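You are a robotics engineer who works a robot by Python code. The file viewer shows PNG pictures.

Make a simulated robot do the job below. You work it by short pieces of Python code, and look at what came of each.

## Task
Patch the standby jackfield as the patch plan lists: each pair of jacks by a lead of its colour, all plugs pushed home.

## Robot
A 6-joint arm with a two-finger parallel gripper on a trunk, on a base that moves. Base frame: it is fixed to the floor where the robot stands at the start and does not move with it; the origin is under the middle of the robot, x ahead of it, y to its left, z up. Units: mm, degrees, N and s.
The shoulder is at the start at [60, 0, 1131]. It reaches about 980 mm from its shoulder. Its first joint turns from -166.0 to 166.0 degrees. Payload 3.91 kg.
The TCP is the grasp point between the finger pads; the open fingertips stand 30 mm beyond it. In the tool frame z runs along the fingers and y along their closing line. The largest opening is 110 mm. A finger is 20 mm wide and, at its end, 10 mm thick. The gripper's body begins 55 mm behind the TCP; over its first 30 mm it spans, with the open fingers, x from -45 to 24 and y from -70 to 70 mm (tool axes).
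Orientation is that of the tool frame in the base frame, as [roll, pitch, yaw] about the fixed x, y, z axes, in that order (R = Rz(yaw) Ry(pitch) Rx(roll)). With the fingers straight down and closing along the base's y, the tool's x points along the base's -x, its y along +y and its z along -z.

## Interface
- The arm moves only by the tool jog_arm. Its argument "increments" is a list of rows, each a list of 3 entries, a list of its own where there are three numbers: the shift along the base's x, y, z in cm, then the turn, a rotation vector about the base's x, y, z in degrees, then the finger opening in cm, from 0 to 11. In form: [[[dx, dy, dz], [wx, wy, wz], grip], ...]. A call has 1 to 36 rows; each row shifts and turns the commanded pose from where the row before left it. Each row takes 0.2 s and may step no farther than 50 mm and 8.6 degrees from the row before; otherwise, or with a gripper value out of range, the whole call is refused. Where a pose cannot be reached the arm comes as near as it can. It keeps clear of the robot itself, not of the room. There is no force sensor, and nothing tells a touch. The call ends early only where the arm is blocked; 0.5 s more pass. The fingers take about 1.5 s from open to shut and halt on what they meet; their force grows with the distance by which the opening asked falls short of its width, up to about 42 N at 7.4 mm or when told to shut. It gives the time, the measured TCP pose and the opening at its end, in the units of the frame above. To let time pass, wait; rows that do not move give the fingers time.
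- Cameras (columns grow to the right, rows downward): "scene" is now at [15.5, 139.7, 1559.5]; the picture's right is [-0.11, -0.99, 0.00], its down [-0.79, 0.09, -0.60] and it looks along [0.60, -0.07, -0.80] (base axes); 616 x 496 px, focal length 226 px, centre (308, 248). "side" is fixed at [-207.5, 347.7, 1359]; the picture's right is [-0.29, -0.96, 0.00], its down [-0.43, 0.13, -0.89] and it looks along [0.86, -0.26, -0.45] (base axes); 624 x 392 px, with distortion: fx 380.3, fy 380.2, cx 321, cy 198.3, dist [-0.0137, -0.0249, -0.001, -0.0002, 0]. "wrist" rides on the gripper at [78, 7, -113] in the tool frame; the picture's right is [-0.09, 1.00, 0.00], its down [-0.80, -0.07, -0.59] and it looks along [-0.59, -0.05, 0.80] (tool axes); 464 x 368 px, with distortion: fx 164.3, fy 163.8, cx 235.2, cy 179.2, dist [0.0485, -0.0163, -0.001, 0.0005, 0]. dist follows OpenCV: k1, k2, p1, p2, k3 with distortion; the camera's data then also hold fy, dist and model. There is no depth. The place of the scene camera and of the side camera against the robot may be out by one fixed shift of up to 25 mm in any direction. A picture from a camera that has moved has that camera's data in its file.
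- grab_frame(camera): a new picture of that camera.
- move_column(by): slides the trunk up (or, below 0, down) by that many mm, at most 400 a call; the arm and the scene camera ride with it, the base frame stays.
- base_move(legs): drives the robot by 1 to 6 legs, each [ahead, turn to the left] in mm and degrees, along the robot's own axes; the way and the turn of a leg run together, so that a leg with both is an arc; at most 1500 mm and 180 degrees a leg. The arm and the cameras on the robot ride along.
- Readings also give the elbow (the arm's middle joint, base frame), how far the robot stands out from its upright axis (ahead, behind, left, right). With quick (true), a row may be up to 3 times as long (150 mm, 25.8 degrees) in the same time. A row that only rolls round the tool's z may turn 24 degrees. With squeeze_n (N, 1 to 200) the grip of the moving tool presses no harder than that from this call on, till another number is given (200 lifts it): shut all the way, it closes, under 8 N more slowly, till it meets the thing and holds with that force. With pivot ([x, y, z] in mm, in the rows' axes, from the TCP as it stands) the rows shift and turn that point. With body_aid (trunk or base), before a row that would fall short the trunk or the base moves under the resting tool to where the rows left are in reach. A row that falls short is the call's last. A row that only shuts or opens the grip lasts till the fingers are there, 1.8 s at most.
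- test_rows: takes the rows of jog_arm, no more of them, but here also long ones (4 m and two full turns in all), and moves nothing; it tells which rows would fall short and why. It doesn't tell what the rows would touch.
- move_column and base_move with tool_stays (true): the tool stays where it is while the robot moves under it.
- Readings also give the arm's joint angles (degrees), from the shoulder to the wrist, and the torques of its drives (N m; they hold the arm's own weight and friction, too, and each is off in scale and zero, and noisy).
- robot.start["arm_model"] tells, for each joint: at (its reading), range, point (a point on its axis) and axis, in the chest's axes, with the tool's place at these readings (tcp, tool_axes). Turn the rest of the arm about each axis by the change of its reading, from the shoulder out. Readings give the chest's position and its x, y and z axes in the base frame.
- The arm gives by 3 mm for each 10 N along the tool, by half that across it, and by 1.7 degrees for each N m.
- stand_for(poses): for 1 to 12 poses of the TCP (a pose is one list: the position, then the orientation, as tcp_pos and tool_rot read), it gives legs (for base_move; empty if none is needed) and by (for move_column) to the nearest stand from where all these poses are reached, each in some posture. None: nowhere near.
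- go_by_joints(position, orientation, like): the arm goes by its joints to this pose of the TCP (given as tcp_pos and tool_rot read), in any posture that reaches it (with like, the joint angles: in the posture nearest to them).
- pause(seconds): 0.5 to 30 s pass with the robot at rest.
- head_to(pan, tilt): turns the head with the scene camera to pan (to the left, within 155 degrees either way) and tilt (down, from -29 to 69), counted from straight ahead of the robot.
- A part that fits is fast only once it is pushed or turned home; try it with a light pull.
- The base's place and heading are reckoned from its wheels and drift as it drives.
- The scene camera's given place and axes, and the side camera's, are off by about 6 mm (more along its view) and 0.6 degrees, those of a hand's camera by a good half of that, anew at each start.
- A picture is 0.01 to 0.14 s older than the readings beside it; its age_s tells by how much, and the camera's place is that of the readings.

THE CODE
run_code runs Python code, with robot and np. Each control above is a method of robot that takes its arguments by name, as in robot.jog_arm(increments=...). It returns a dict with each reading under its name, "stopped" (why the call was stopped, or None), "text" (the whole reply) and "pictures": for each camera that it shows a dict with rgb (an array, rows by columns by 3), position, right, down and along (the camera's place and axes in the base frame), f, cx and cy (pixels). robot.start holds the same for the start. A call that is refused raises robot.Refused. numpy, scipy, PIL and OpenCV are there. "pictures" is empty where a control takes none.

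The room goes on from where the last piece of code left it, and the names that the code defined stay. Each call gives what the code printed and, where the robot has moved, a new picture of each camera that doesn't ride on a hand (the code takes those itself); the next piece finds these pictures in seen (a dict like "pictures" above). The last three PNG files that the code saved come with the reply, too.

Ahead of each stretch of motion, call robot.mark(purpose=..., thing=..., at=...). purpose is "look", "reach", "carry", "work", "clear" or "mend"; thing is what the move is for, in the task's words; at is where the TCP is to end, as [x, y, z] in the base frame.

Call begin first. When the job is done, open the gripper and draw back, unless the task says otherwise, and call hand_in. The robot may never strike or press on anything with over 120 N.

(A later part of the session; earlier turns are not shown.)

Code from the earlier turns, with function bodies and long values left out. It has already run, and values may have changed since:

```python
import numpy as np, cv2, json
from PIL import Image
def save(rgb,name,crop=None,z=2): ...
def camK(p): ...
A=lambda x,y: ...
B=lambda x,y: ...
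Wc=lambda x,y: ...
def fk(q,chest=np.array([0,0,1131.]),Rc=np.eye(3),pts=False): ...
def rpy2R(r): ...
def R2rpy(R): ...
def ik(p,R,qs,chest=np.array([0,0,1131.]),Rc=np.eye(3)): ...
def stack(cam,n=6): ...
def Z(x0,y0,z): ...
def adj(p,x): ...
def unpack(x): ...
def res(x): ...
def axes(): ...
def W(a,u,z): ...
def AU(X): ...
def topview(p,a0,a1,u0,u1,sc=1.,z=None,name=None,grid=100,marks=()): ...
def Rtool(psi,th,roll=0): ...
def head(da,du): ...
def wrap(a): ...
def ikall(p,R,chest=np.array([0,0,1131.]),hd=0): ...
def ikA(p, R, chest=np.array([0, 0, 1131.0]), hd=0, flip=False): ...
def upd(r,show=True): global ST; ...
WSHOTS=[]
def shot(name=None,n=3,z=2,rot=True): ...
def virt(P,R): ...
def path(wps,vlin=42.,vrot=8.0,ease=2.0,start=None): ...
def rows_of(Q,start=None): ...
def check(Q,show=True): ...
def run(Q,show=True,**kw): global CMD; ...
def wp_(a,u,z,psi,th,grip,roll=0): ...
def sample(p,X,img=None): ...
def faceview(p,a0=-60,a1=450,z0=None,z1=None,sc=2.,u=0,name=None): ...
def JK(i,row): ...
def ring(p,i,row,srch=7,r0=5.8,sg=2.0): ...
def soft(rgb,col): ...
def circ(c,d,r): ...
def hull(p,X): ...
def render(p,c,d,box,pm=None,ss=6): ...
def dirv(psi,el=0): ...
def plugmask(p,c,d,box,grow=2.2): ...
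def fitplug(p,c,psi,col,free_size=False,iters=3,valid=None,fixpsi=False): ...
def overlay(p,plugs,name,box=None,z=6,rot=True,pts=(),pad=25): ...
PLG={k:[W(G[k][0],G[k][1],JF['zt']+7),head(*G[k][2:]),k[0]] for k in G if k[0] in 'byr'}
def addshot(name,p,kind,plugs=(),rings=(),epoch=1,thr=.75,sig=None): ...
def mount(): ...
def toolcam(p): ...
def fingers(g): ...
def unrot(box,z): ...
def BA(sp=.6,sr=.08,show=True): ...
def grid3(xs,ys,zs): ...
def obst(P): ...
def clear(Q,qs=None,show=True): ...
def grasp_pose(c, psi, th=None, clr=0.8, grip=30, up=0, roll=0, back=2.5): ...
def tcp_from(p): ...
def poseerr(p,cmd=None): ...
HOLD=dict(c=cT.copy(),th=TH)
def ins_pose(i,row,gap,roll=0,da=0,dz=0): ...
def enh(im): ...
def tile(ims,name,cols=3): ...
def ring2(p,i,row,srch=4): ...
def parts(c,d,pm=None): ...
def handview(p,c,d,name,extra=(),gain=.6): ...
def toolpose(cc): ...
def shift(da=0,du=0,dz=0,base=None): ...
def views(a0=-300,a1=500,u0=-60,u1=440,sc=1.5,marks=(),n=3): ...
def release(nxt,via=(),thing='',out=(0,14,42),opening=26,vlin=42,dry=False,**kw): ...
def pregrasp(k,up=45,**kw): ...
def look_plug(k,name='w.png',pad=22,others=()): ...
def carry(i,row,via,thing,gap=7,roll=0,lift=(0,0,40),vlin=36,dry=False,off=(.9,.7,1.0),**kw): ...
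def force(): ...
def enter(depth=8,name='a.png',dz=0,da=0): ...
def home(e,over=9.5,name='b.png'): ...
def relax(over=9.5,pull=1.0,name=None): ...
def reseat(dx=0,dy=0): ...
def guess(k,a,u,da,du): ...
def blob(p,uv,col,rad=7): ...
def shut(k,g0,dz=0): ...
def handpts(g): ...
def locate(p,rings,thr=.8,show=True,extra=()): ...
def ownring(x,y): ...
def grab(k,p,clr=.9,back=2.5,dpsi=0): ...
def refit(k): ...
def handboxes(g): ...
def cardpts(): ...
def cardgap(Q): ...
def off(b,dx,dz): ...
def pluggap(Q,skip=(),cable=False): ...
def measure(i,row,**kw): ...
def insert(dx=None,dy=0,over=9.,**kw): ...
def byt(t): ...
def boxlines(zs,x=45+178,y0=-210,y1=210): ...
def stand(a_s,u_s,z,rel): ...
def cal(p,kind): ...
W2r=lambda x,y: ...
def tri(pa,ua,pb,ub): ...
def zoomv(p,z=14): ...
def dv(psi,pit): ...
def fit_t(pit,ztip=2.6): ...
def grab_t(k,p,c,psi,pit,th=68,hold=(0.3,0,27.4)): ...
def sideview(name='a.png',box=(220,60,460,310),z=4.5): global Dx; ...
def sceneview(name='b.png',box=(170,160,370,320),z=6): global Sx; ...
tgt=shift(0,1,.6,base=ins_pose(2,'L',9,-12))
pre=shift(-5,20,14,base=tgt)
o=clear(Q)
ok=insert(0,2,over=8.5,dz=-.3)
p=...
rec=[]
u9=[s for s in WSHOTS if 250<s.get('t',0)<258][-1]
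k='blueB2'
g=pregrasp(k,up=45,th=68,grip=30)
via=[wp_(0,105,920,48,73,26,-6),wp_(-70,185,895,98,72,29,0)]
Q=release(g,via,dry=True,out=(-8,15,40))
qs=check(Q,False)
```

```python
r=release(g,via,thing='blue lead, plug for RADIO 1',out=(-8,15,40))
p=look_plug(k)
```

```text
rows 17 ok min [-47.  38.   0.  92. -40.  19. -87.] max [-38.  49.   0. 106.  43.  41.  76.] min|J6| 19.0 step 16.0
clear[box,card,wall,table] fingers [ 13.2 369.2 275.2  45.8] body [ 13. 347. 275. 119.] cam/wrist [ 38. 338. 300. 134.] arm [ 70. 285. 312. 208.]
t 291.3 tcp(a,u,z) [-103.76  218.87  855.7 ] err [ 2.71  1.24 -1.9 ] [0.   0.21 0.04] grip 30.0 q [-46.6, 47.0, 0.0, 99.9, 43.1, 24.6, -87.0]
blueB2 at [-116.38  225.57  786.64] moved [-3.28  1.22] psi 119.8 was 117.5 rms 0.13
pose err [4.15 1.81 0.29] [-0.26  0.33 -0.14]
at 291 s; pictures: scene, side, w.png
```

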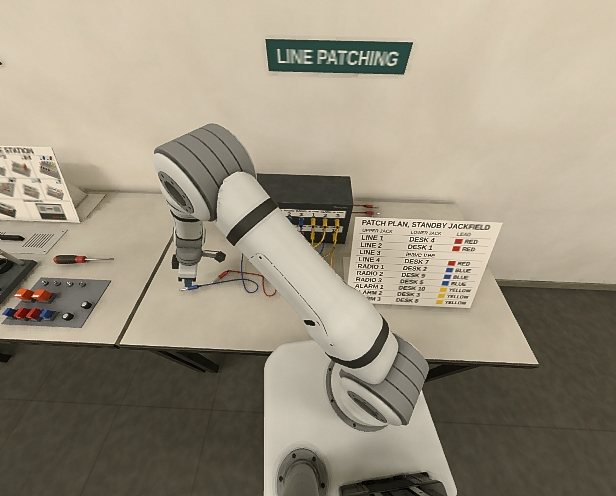

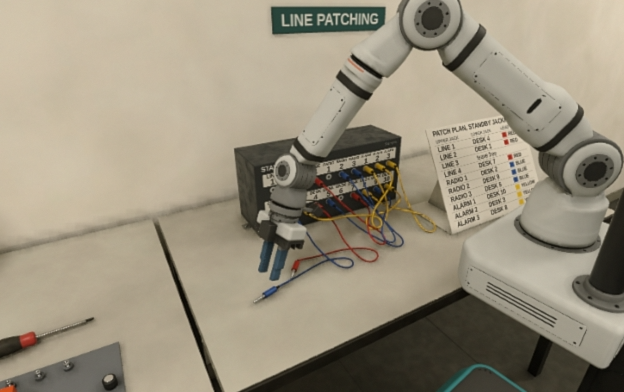

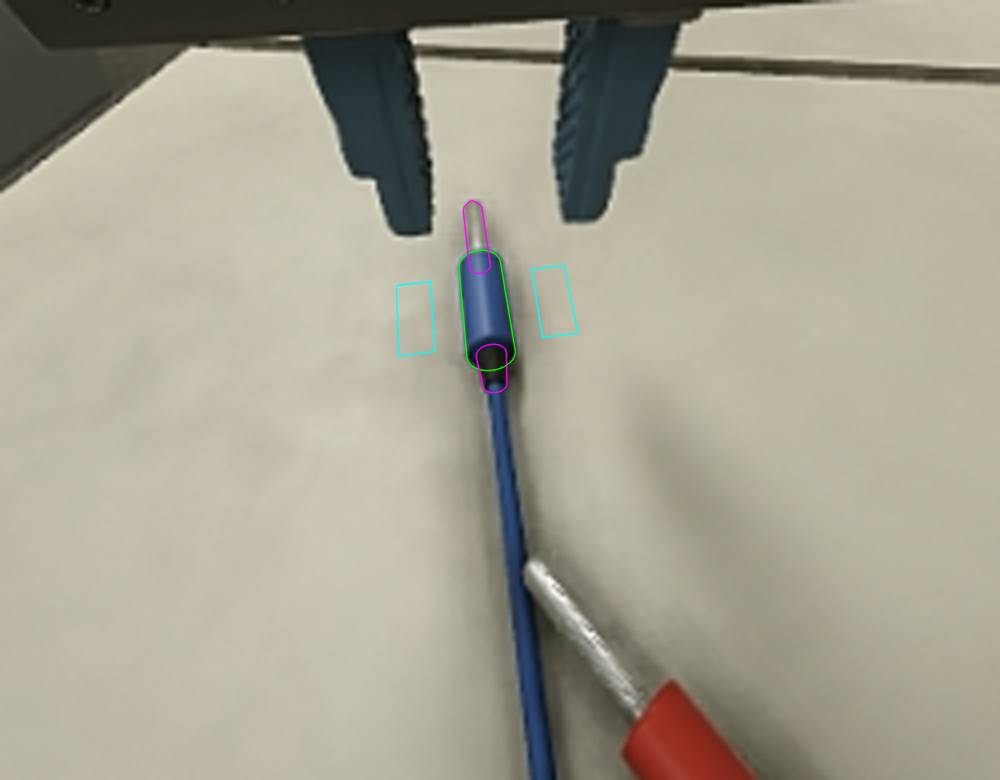

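```python
p=grab('blueB2',p)
via=[wp_(-98,245,930,105,75,0),wp_(-45,228,1030,75,76,0),wp_(70,192,1070,40,72,0,-3),wp_(152,130,1005,18,69,0,-4)]
kw=dict(gap=9,roll=-4,off=(0.5,-1.5,0),lift=(2,12,32))
Q=carry(5,'U',via,'',dry=True,**kw);pg_=(pluggap(Q).min(),pluggap(Q,cable=True).min());print(pg_)
assert min(pg_)>10
e,ax,p=carry(5,'U',via,'blue lead, plug for RADIO 1',**kw);sideview('b.png')
```

```text
t 293.2 tcp(a,u,z) [-107.35  222.86  813.6 ] err [3.79 2.45 1.32] [-0.14  0.24  0.03] grip 12.8 q [-46.9, 52.2, 0.0, 98.3, 48.9, 22.9, -95.2]
pose err [ 3.64  2.37 -0.74] [-0.22  0.28 -0.04] corner z -0.26
hold [ 0.58  0.   26.61] [ 0.34  0.   27.97]
rows 20 ok min [-51.  12.   0. 100. -45.  22. -95.] max [-27.  51.   0. 124.  49.  36.  76.] min|J6| 22.0 step 21.0
clear[box,card,wall,table] fingers [ 45.8 231.5 307.8   8.5] body [ 48. 197. 307.  82.] cam/wrist [ 94. 216. 333.  97.] arm [141. 221. 345. 170.]
clear[box,card,wall,table] fingers [  4.3 239.2 266.3 130.2] body [ 17. 201. 266. 200.] cam/wrist [ 61. 217. 291. 218.] arm [141. 221. 345. 292.]
(np.float64(19.867838600675356), np.float64(21.859879611321393))
rows 20 ok min [-51.  12.   0. 100. -45.  22. -95.] max [-27.  51.   0. 124.  49.  36.  76.] min|J6| 22.0 step 21.0
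clear[box,card,wall,table] fingers [ 45.8 231.5 307.8   8.5] body [ 48. 197. 307.  82.] cam/wrist [ 94. 216. 333.  97.] arm [141. 221. 345. 170.]
clear[box,card,wall,table] fingers [  4.3 239.2 266.3 130.2] body [ 17. 201. 266. 200.] cam/wrist [ 61. 217. 291. 218.] arm [141. 221. 345. 292.]
t 297.9 tcp(a,u,z) [170.24  62.13 943.5 ] err [ 4.37 -0.38  0.61] [0.01 0.36 0.24] grip 12.8 q [-27.0, 28.8, 0.0, 118.2, -43.3, 23.0, 73.8]
tip-jack [-0.42  8.59  0.58] axis [-0.2  -0.35] rings ['U1', 'U2', 'U3', 'L1', 'L6'] hand-cmd(a,u,z) [ 0.32 -2.06  0.62] tq [-0.78, -14.14, -0.5, -3.06, -0.2, -0.02, -0.03]
at 298 s; pictures: scene, side, a.png, w.png, b.png
```

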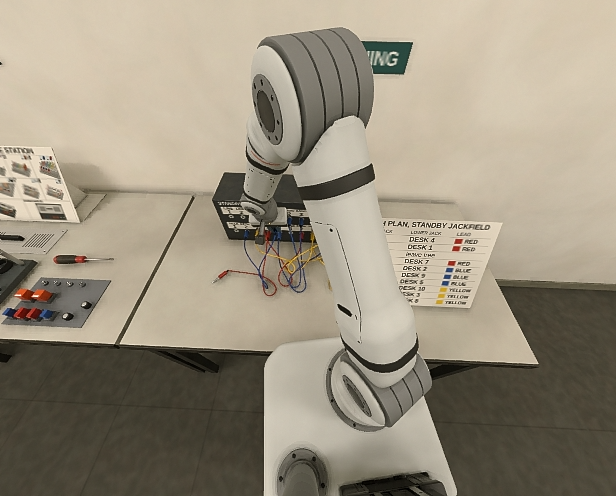

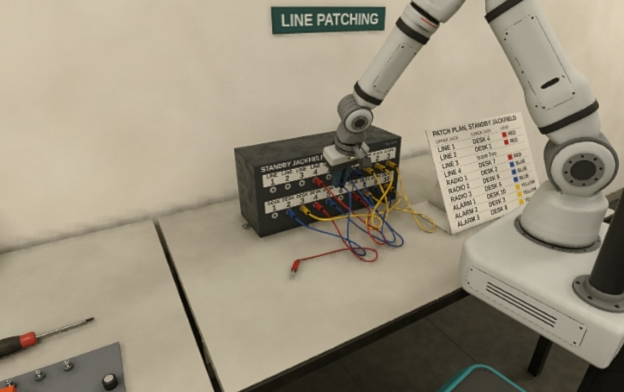

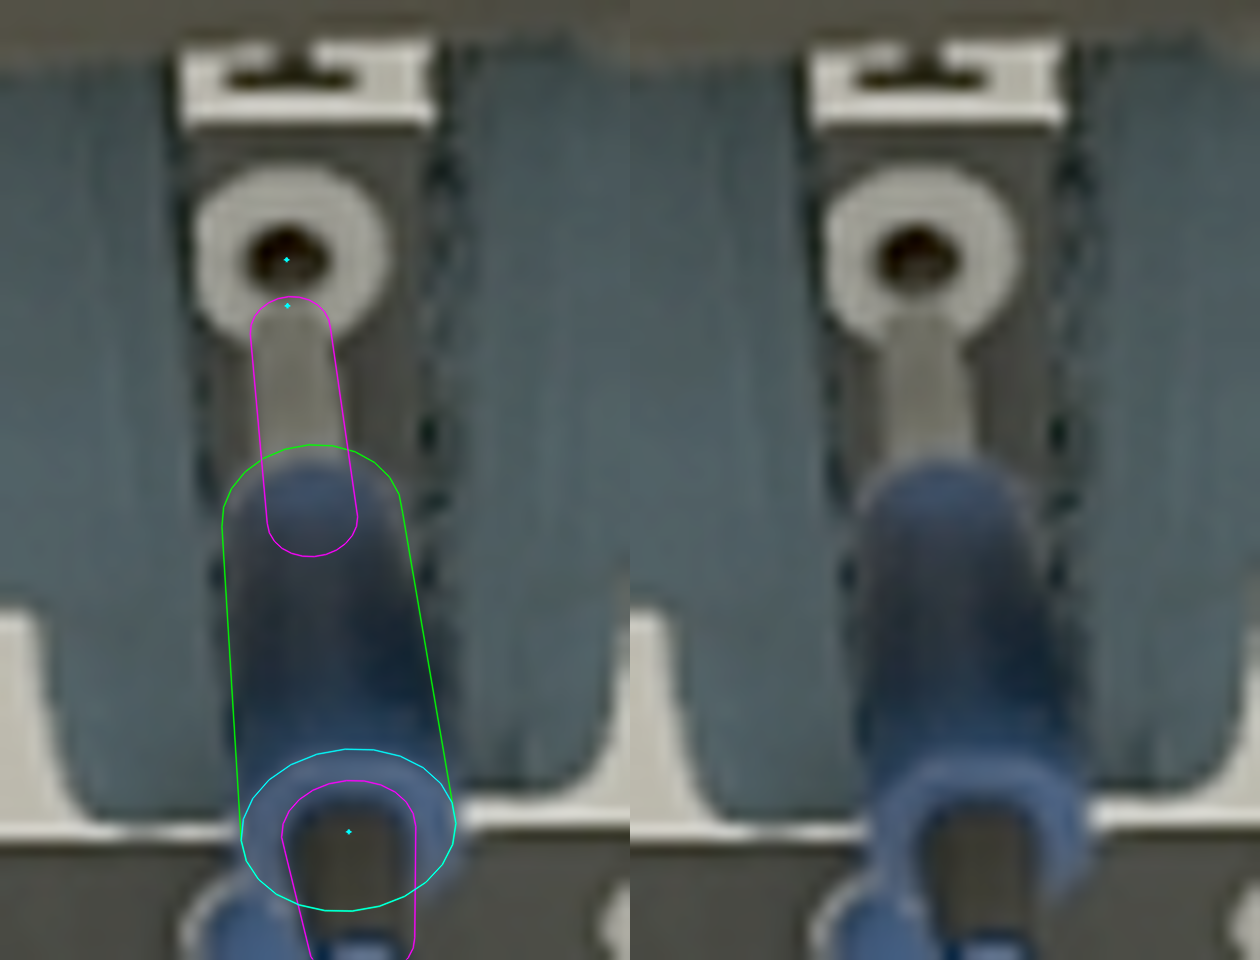

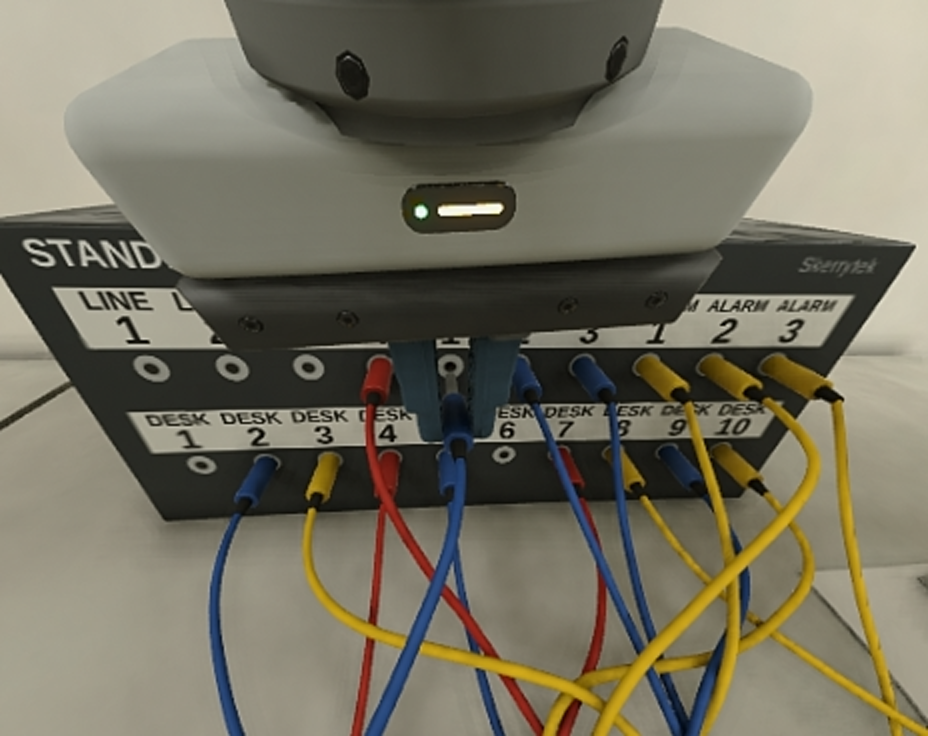

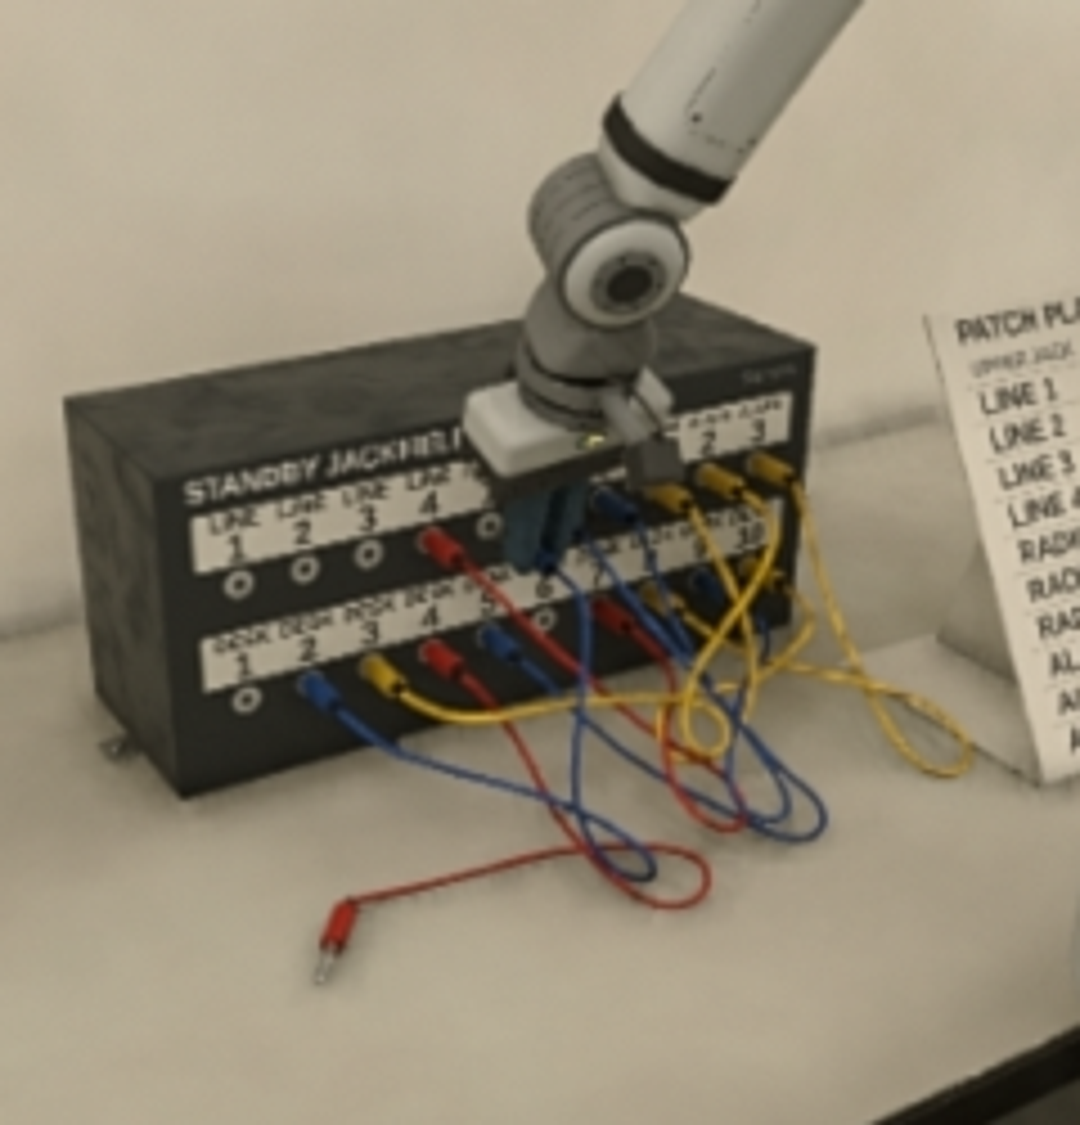

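```python
ownring(288,258)
ok=insert(0,0,over=8.5)
if ok: e,ax,p=measure(5,'U',name='w.png',show=False)
Sx,Dx=views(a0=-200,a1=250,u0=0,u1=330,sc=3,n=4)
refit('redB1')
```

```text
correct 0.4596471409511764 -0.1125387360299328 gap 8.151284462546277
tip-jack [ 0.11 -7.44  0.96] axis [-0.3  -0.27] rings ['U1', 'U2', 'U3', 'L1', 'L6'] hand-cmd(a,u,z) [ 0.49 -1.5   1.44] tq [-0.08, -13.53, -0.49, -3.86, -0.2, -0.05, -0.02]
tip-jack [  0.04 -30.41   0.75] axis [ 0.02 -0.84] rings ['U1', 'U2', 'U3', 'L1', 'L6'] hand-cmd(a,u,z) [0.07 6.82 1.78] tq [8.85, -15.14, -0.39, -8.95, -1.8, -0.95, 0.01]
lag 8.6
tip-jack [  0.08 -30.34   0.94] axis [ 0.13 -0.24] rings ['U1', 'U2', 'U3', 'L1', 'L6'] hand-cmd(a,u,z) [ 0.03 -3.44  1.39] tq [-2.0, -14.5, -0.49, -2.13, 0.28, 0.12, -0.07]
moved on pull [0.04 0.06 0.19]
[array([-16.42, 171.38, 786.64]), array([-17.33, 172.94, 786.64])]
at 301 s; pictures: scene, side, w.png, a.png, b.png
```

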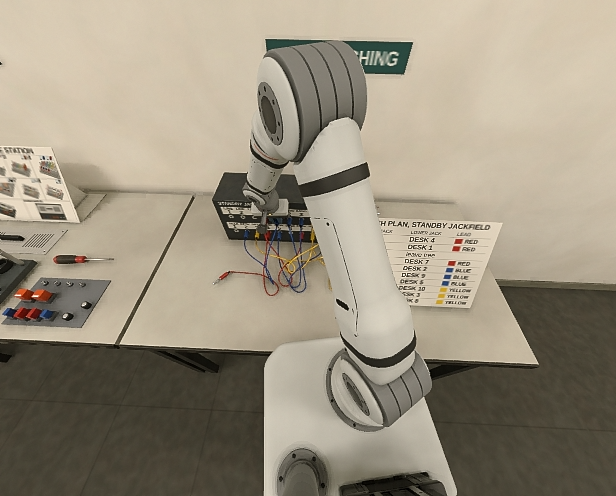

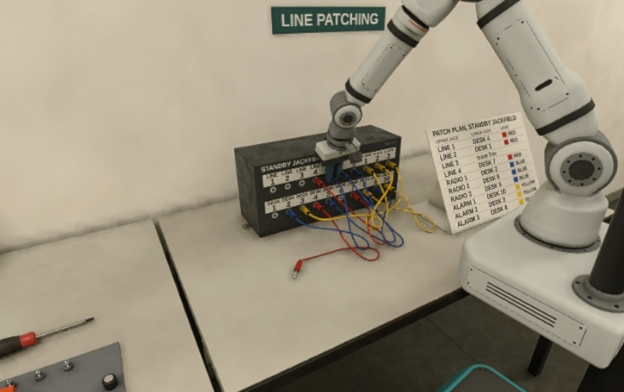

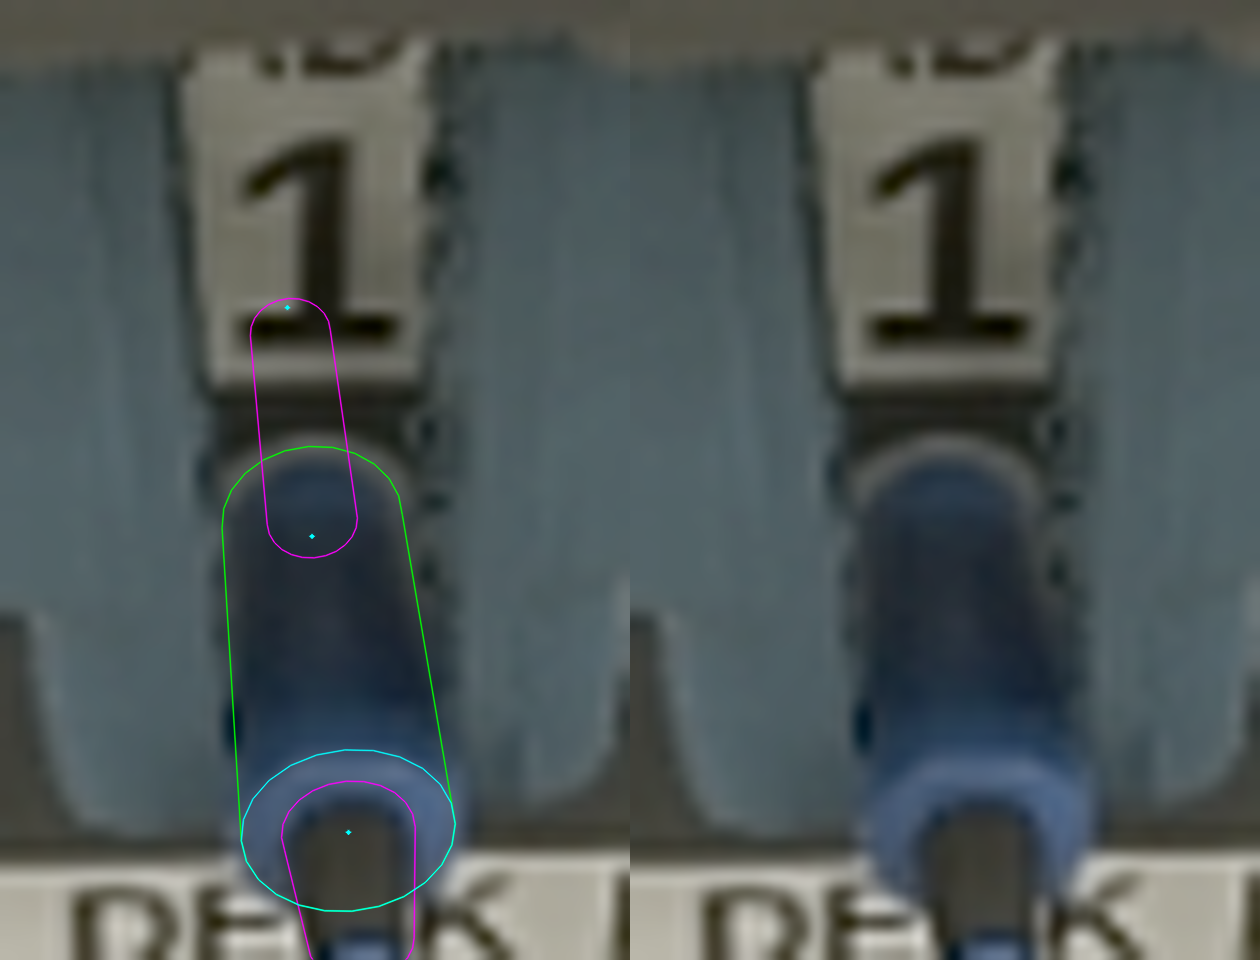

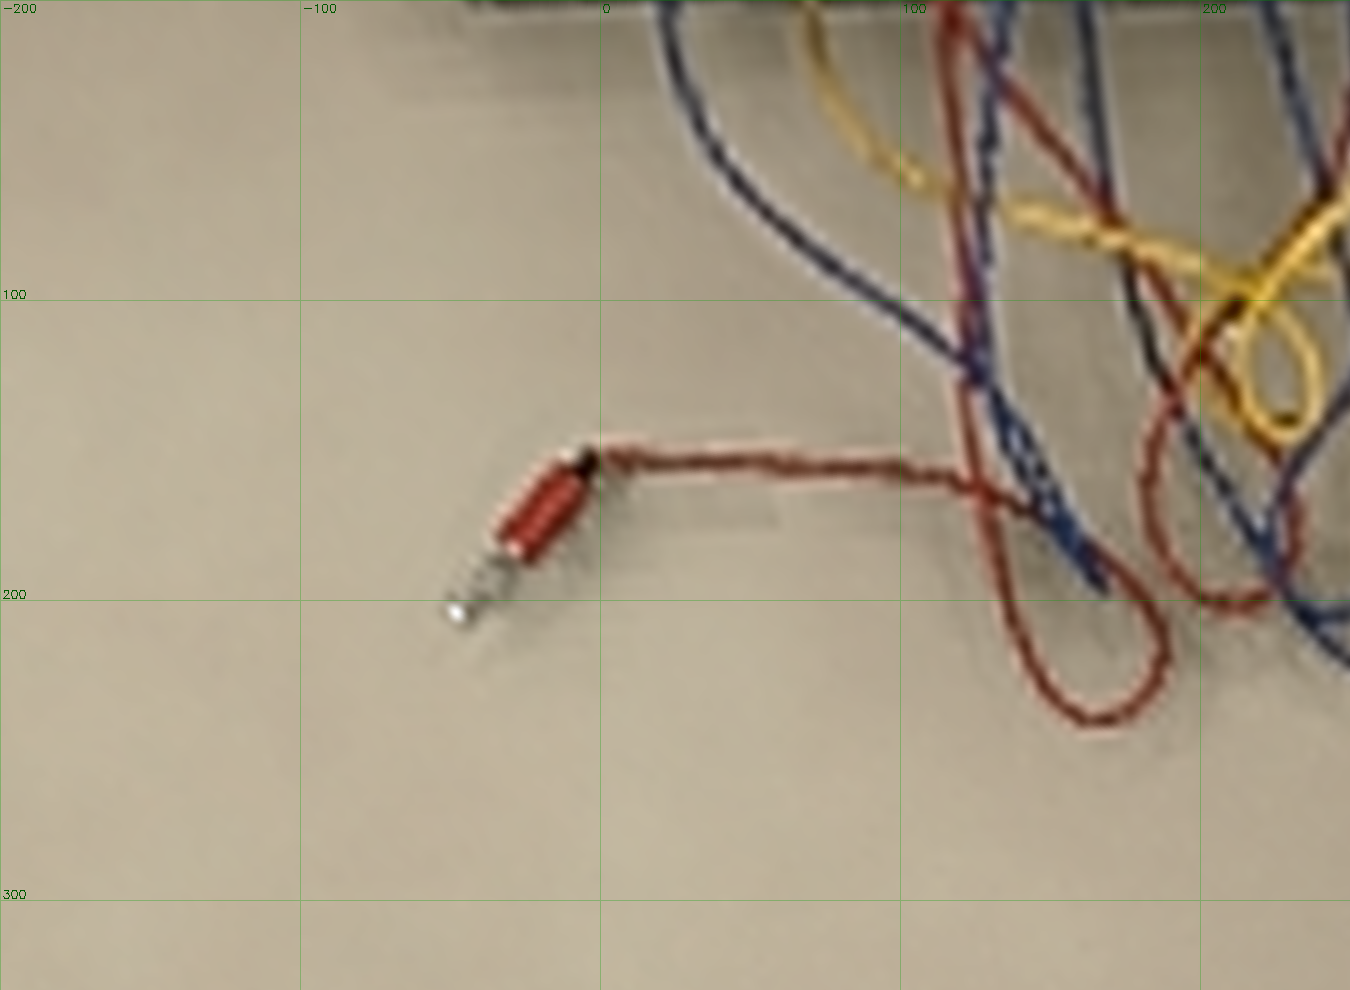

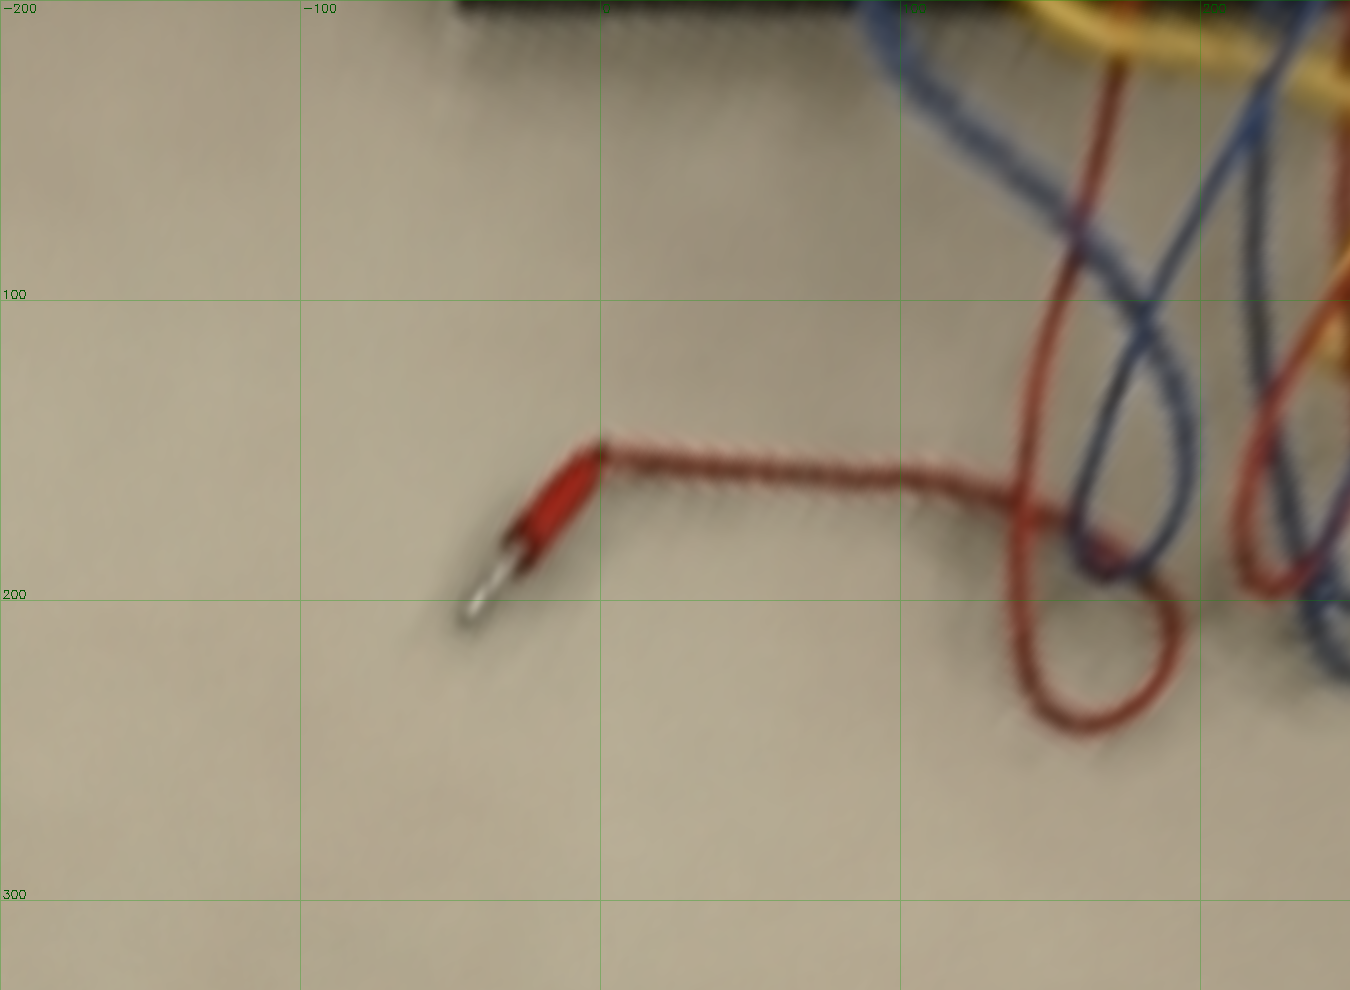

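```python
k='redB1';PLG[k][0]=W(-19.5,173.3,786.64);g=pregrasp(k,up=45,th=68,grip=30)
via=[wp_(110,95,1000,42,74,26,-3),wp_(30,155,965,95,78,29,0),wp_(-8,168,895,140,71,30,0)]
Q=release(g,via,dry=True,out=(-4,15,42));print(pluggap(Q).min(),pluggap(Q,cable=True).min())
qs=check(Q,False);print(qs[::3].round())
g0=pregrasp(k,up=0,th=68);clear([g0],qs=qs[-1:]);print(pluggap([g0]),pluggap([g0],cable=True),AU(g0[:3]+Rtool(*g0[3:6])@[86,8,-123]),handboxes(30))
```

```text
rows 21 ok min [ -37.   23.    0.   98.  -39.   25. -122.] max [-25.  48.   0. 115.  34.  41.  67.] min|J6| 25.0 step 12.0
clear[box,card,wall,table] fingers [ 11.4 223.1 273.4  45.8] body [ 29. 200. 273. 119.] cam/wrist [ 51. 218. 299. 134.] arm [ 62. 222. 310. 208.]
6.615902665793447 21.83787269687599
[[ -25.   30.    0.  113.  -39.   25.   67.]
 [ -29.   23.    0.  115.  -23.   28.   43.]
 [ -32.   23.    0.  114.   -7.   28.    8.]
 [ -34.   26.    0.  113.    6.   29.  -23.]
 [ -36.   30.    0.  110.   14.   32.  -51.]
 [ -37.   35.    0.  107.   25.   33.  -82.]
 [ -35.   43.    0.  101.   33.   39. -113.]]
clear[box,card,wall,table] fingers [115.3 384.  377.3   0.8] body [ 81. 350. 343.  74.] cam/wrist [ 51. 332. 313.  89.] arm [ 62. 280. 310. 208.]
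[34.83] [24.11] [ 76.4   76.43 894.43] [([-24, -57, -105], [24, 57, -55]), ([-45, -35, -85], [-24, 35, -55]), ([-52, -30, -115], [-24, 30, -85]), ([-42, -42, -140], [42, 42, -105]), ([40, -12, -140], [100, 26, -103]), ([-10, 15.0, 12], [10, 25.0, 30]), ([-12, 15.0, -20], [12, 32.0, 12]), ([-13, 15.0, -55], [13, 39.0, -20]), ([-10, -25.0, 12], [10, -15.0, 30]), ([-12, -32.0, -20], [12, -15.0, 12]), ([-13, -39.0, -55], [13, -15.0, -20])]
at 301 s; pictures: none, as the robot has not moved
```

```python
r=release(g,via,thing='red lead, plug for LINE 1',out=(-4,15,42))
p=look_plug(k);sideview('a.png')
for roll in(0,-6):
    q=ins_pose(1,'U',-31-6,roll);q2=ins_pose(1,'U',9,roll);qo=q.copy();qo[6]=26;print(roll,pluggap([q,qo,q2]).round(1))
```

```text
rows 21 ok min [ -37.   23.    0.   98.  -39.   25. -122.] max [-25.  48.   0. 115.  34.  41.  67.] min|J6| 25.0 step 12.0
clear[box,card,wall,table] fingers [ 11.4 223.1 273.4  45.8] body [ 29. 200. 273. 119.] cam/wrist [ 51. 218. 299. 134.] arm [ 62. 222. 310. 208.]
t 306.8 tcp(a,u,z) [-12.58 161.83 858.3 ] err [3.7  0.72 0.7 ] [ 0.03 -0.13  0.23] grip 29.7 q [-34.7, 47.6, 0.0, 98.0, 34.1, 41.7, -122.4]
redB1 at [-19.01 173.81 786.64] moved [0.49 0.51] psi 153.4 was 151.7 rms 0.2
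pose err [3.28 0.68 0.7 ] [ 0.01 -0.12  0.19]
0 [69.9 67.7 73.3]
-6 [71.3 69.9 74.6]
at 307 s; pictures: scene, side, w.png, a.png
```

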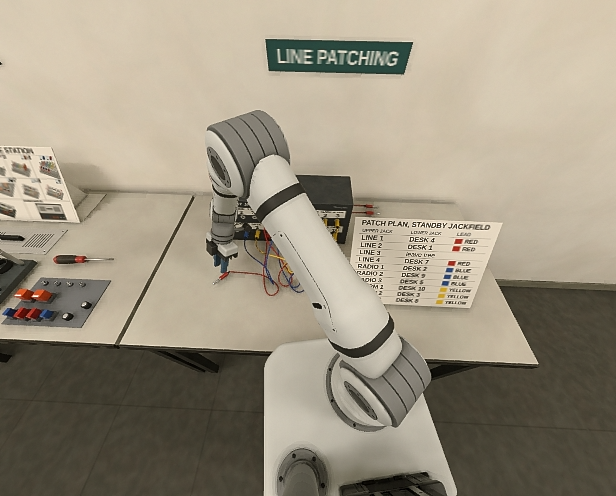

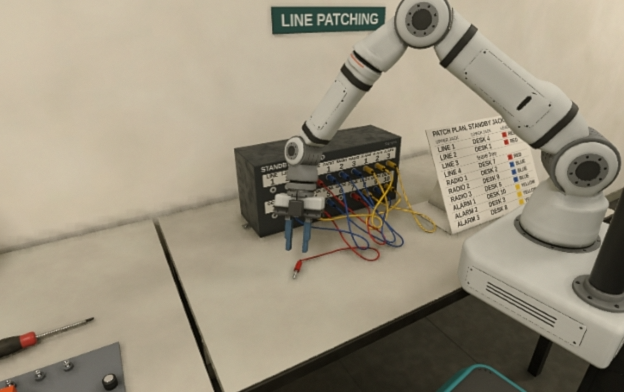

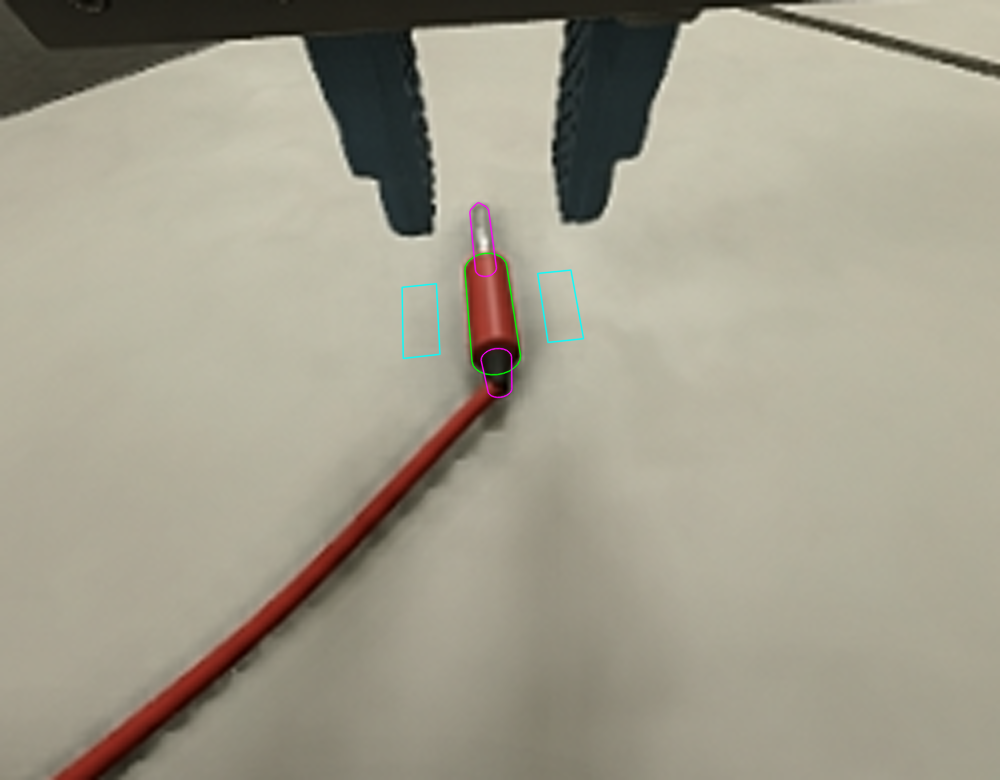

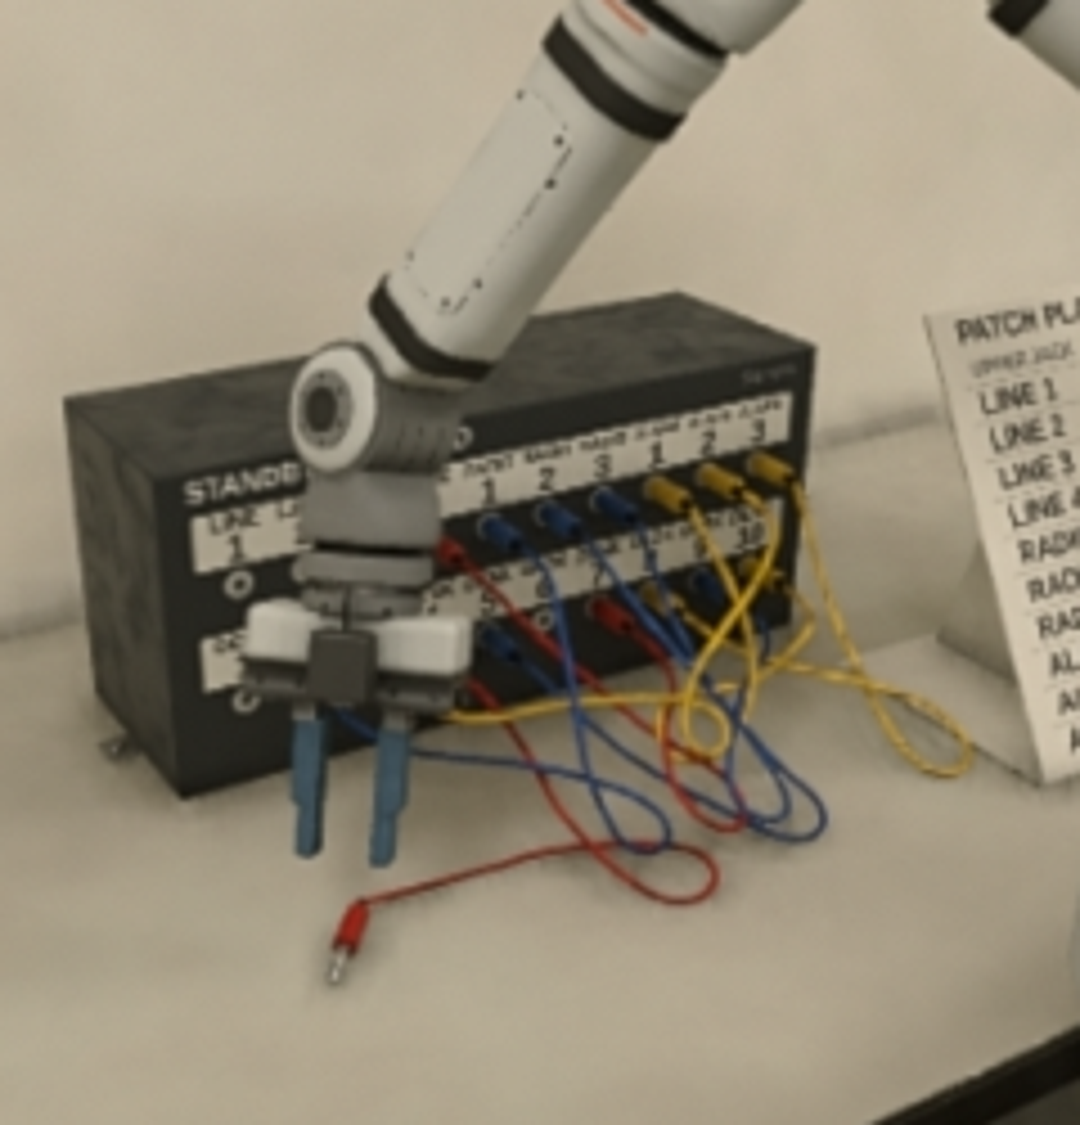

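```python
p=grab('redB1',p)
via=[wp_(-28,182,905,125,75,0),wp_(-27,168,960,78,77,0),wp_(-10,122,972,30,71,0)]
kw=dict(gap=9,roll=0,off=(0.5,-2,0.5),lift=(-3,4,35))
Q=carry(1,'U',via,'',dry=True,**kw);pg_=(pluggap(Q).min(),pluggap(Q,cable=True).min());print(pg_)
assert min(pg_)>10
e,ax,p=carry(1,'U',via,'red lead, plug for LINE 1',**kw);sideview('b.png')
```

```text
t 308.7 tcp(a,u,z) [-12.09 166.36 811.4 ] err [ 3.02  0.18 -0.63] [ 0.17 -0.08  0.04] grip 12.5 q [-34.9, 52.8, 0.0, 96.9, 36.5, 38.8, -126.9]
pose err [5.1  0.92 0.26] [ 0.12  0.05 -0.02] corner z 0.49
hold [-1.18  0.   28.16] [ 0.34  0.   27.97]
rows 22 ok min [ -43.   32.    0.   97.  -32.   28. -126.] max [-35.  52.   0. 105.  36.  41.  76.] min|J6| 28.0 step 12.0
clear[box,card,wall,table] fingers [ 47.4 396.2 309.4   9. ] body [ 51. 350. 309.  83.] cam/wrist [ 54. 314. 316.  97.] arm [ 53. 272. 313. 171.]
clear[box,card,wall,table] fingers [  5.4 401.8 267.4 131.2] body [ 20. 363. 267. 205.] cam/wrist [ 63. 376. 292. 220.] arm [143. 304. 347. 293.]
(np.float64(38.736261643863145), np.float64(27.197747627210457))
rows 22 ok min [ -43.   32.    0.   97.  -32.   28. -126.] max [-35.  52.   0. 105.  36.  41.  76.] min|J6| 28.0 step 12.0
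clear[box,card,wall,table] fingers [ 47.4 396.2 309.4   9. ] body [ 51. 350. 309.  83.] cam/wrist [ 54. 314. 316.  97.] arm [ 53. 272. 313. 171.]
clear[box,card,wall,table] fingers [  5.4 401.8 267.4 131.2] body [ 20. 363. 267. 205.] cam/wrist [ 63. 376. 292. 220.] arm [143. 304. 347. 293.]
t 313.6 tcp(a,u,z) [ -0.59  66.06 943.2 ] err [1.78 0.5  0.36] [ 0.14 -0.17  0.25] grip 12.5 q [-40.2, 39.2, 0.0, 97.8, -32.2, 32.1, 74.9]
tip-jack [0.78 8.62 0.09] axis [-0.06  0.21] rings ['U3'] hand-cmd(a,u,z) [ 1.44 -2.28  0.08] tq [-0.4, -16.92, -0.48, -4.17, -0.26, -0.24, -0.04]
at 314 s; pictures: scene, side, a.png, w.png, b.png
```

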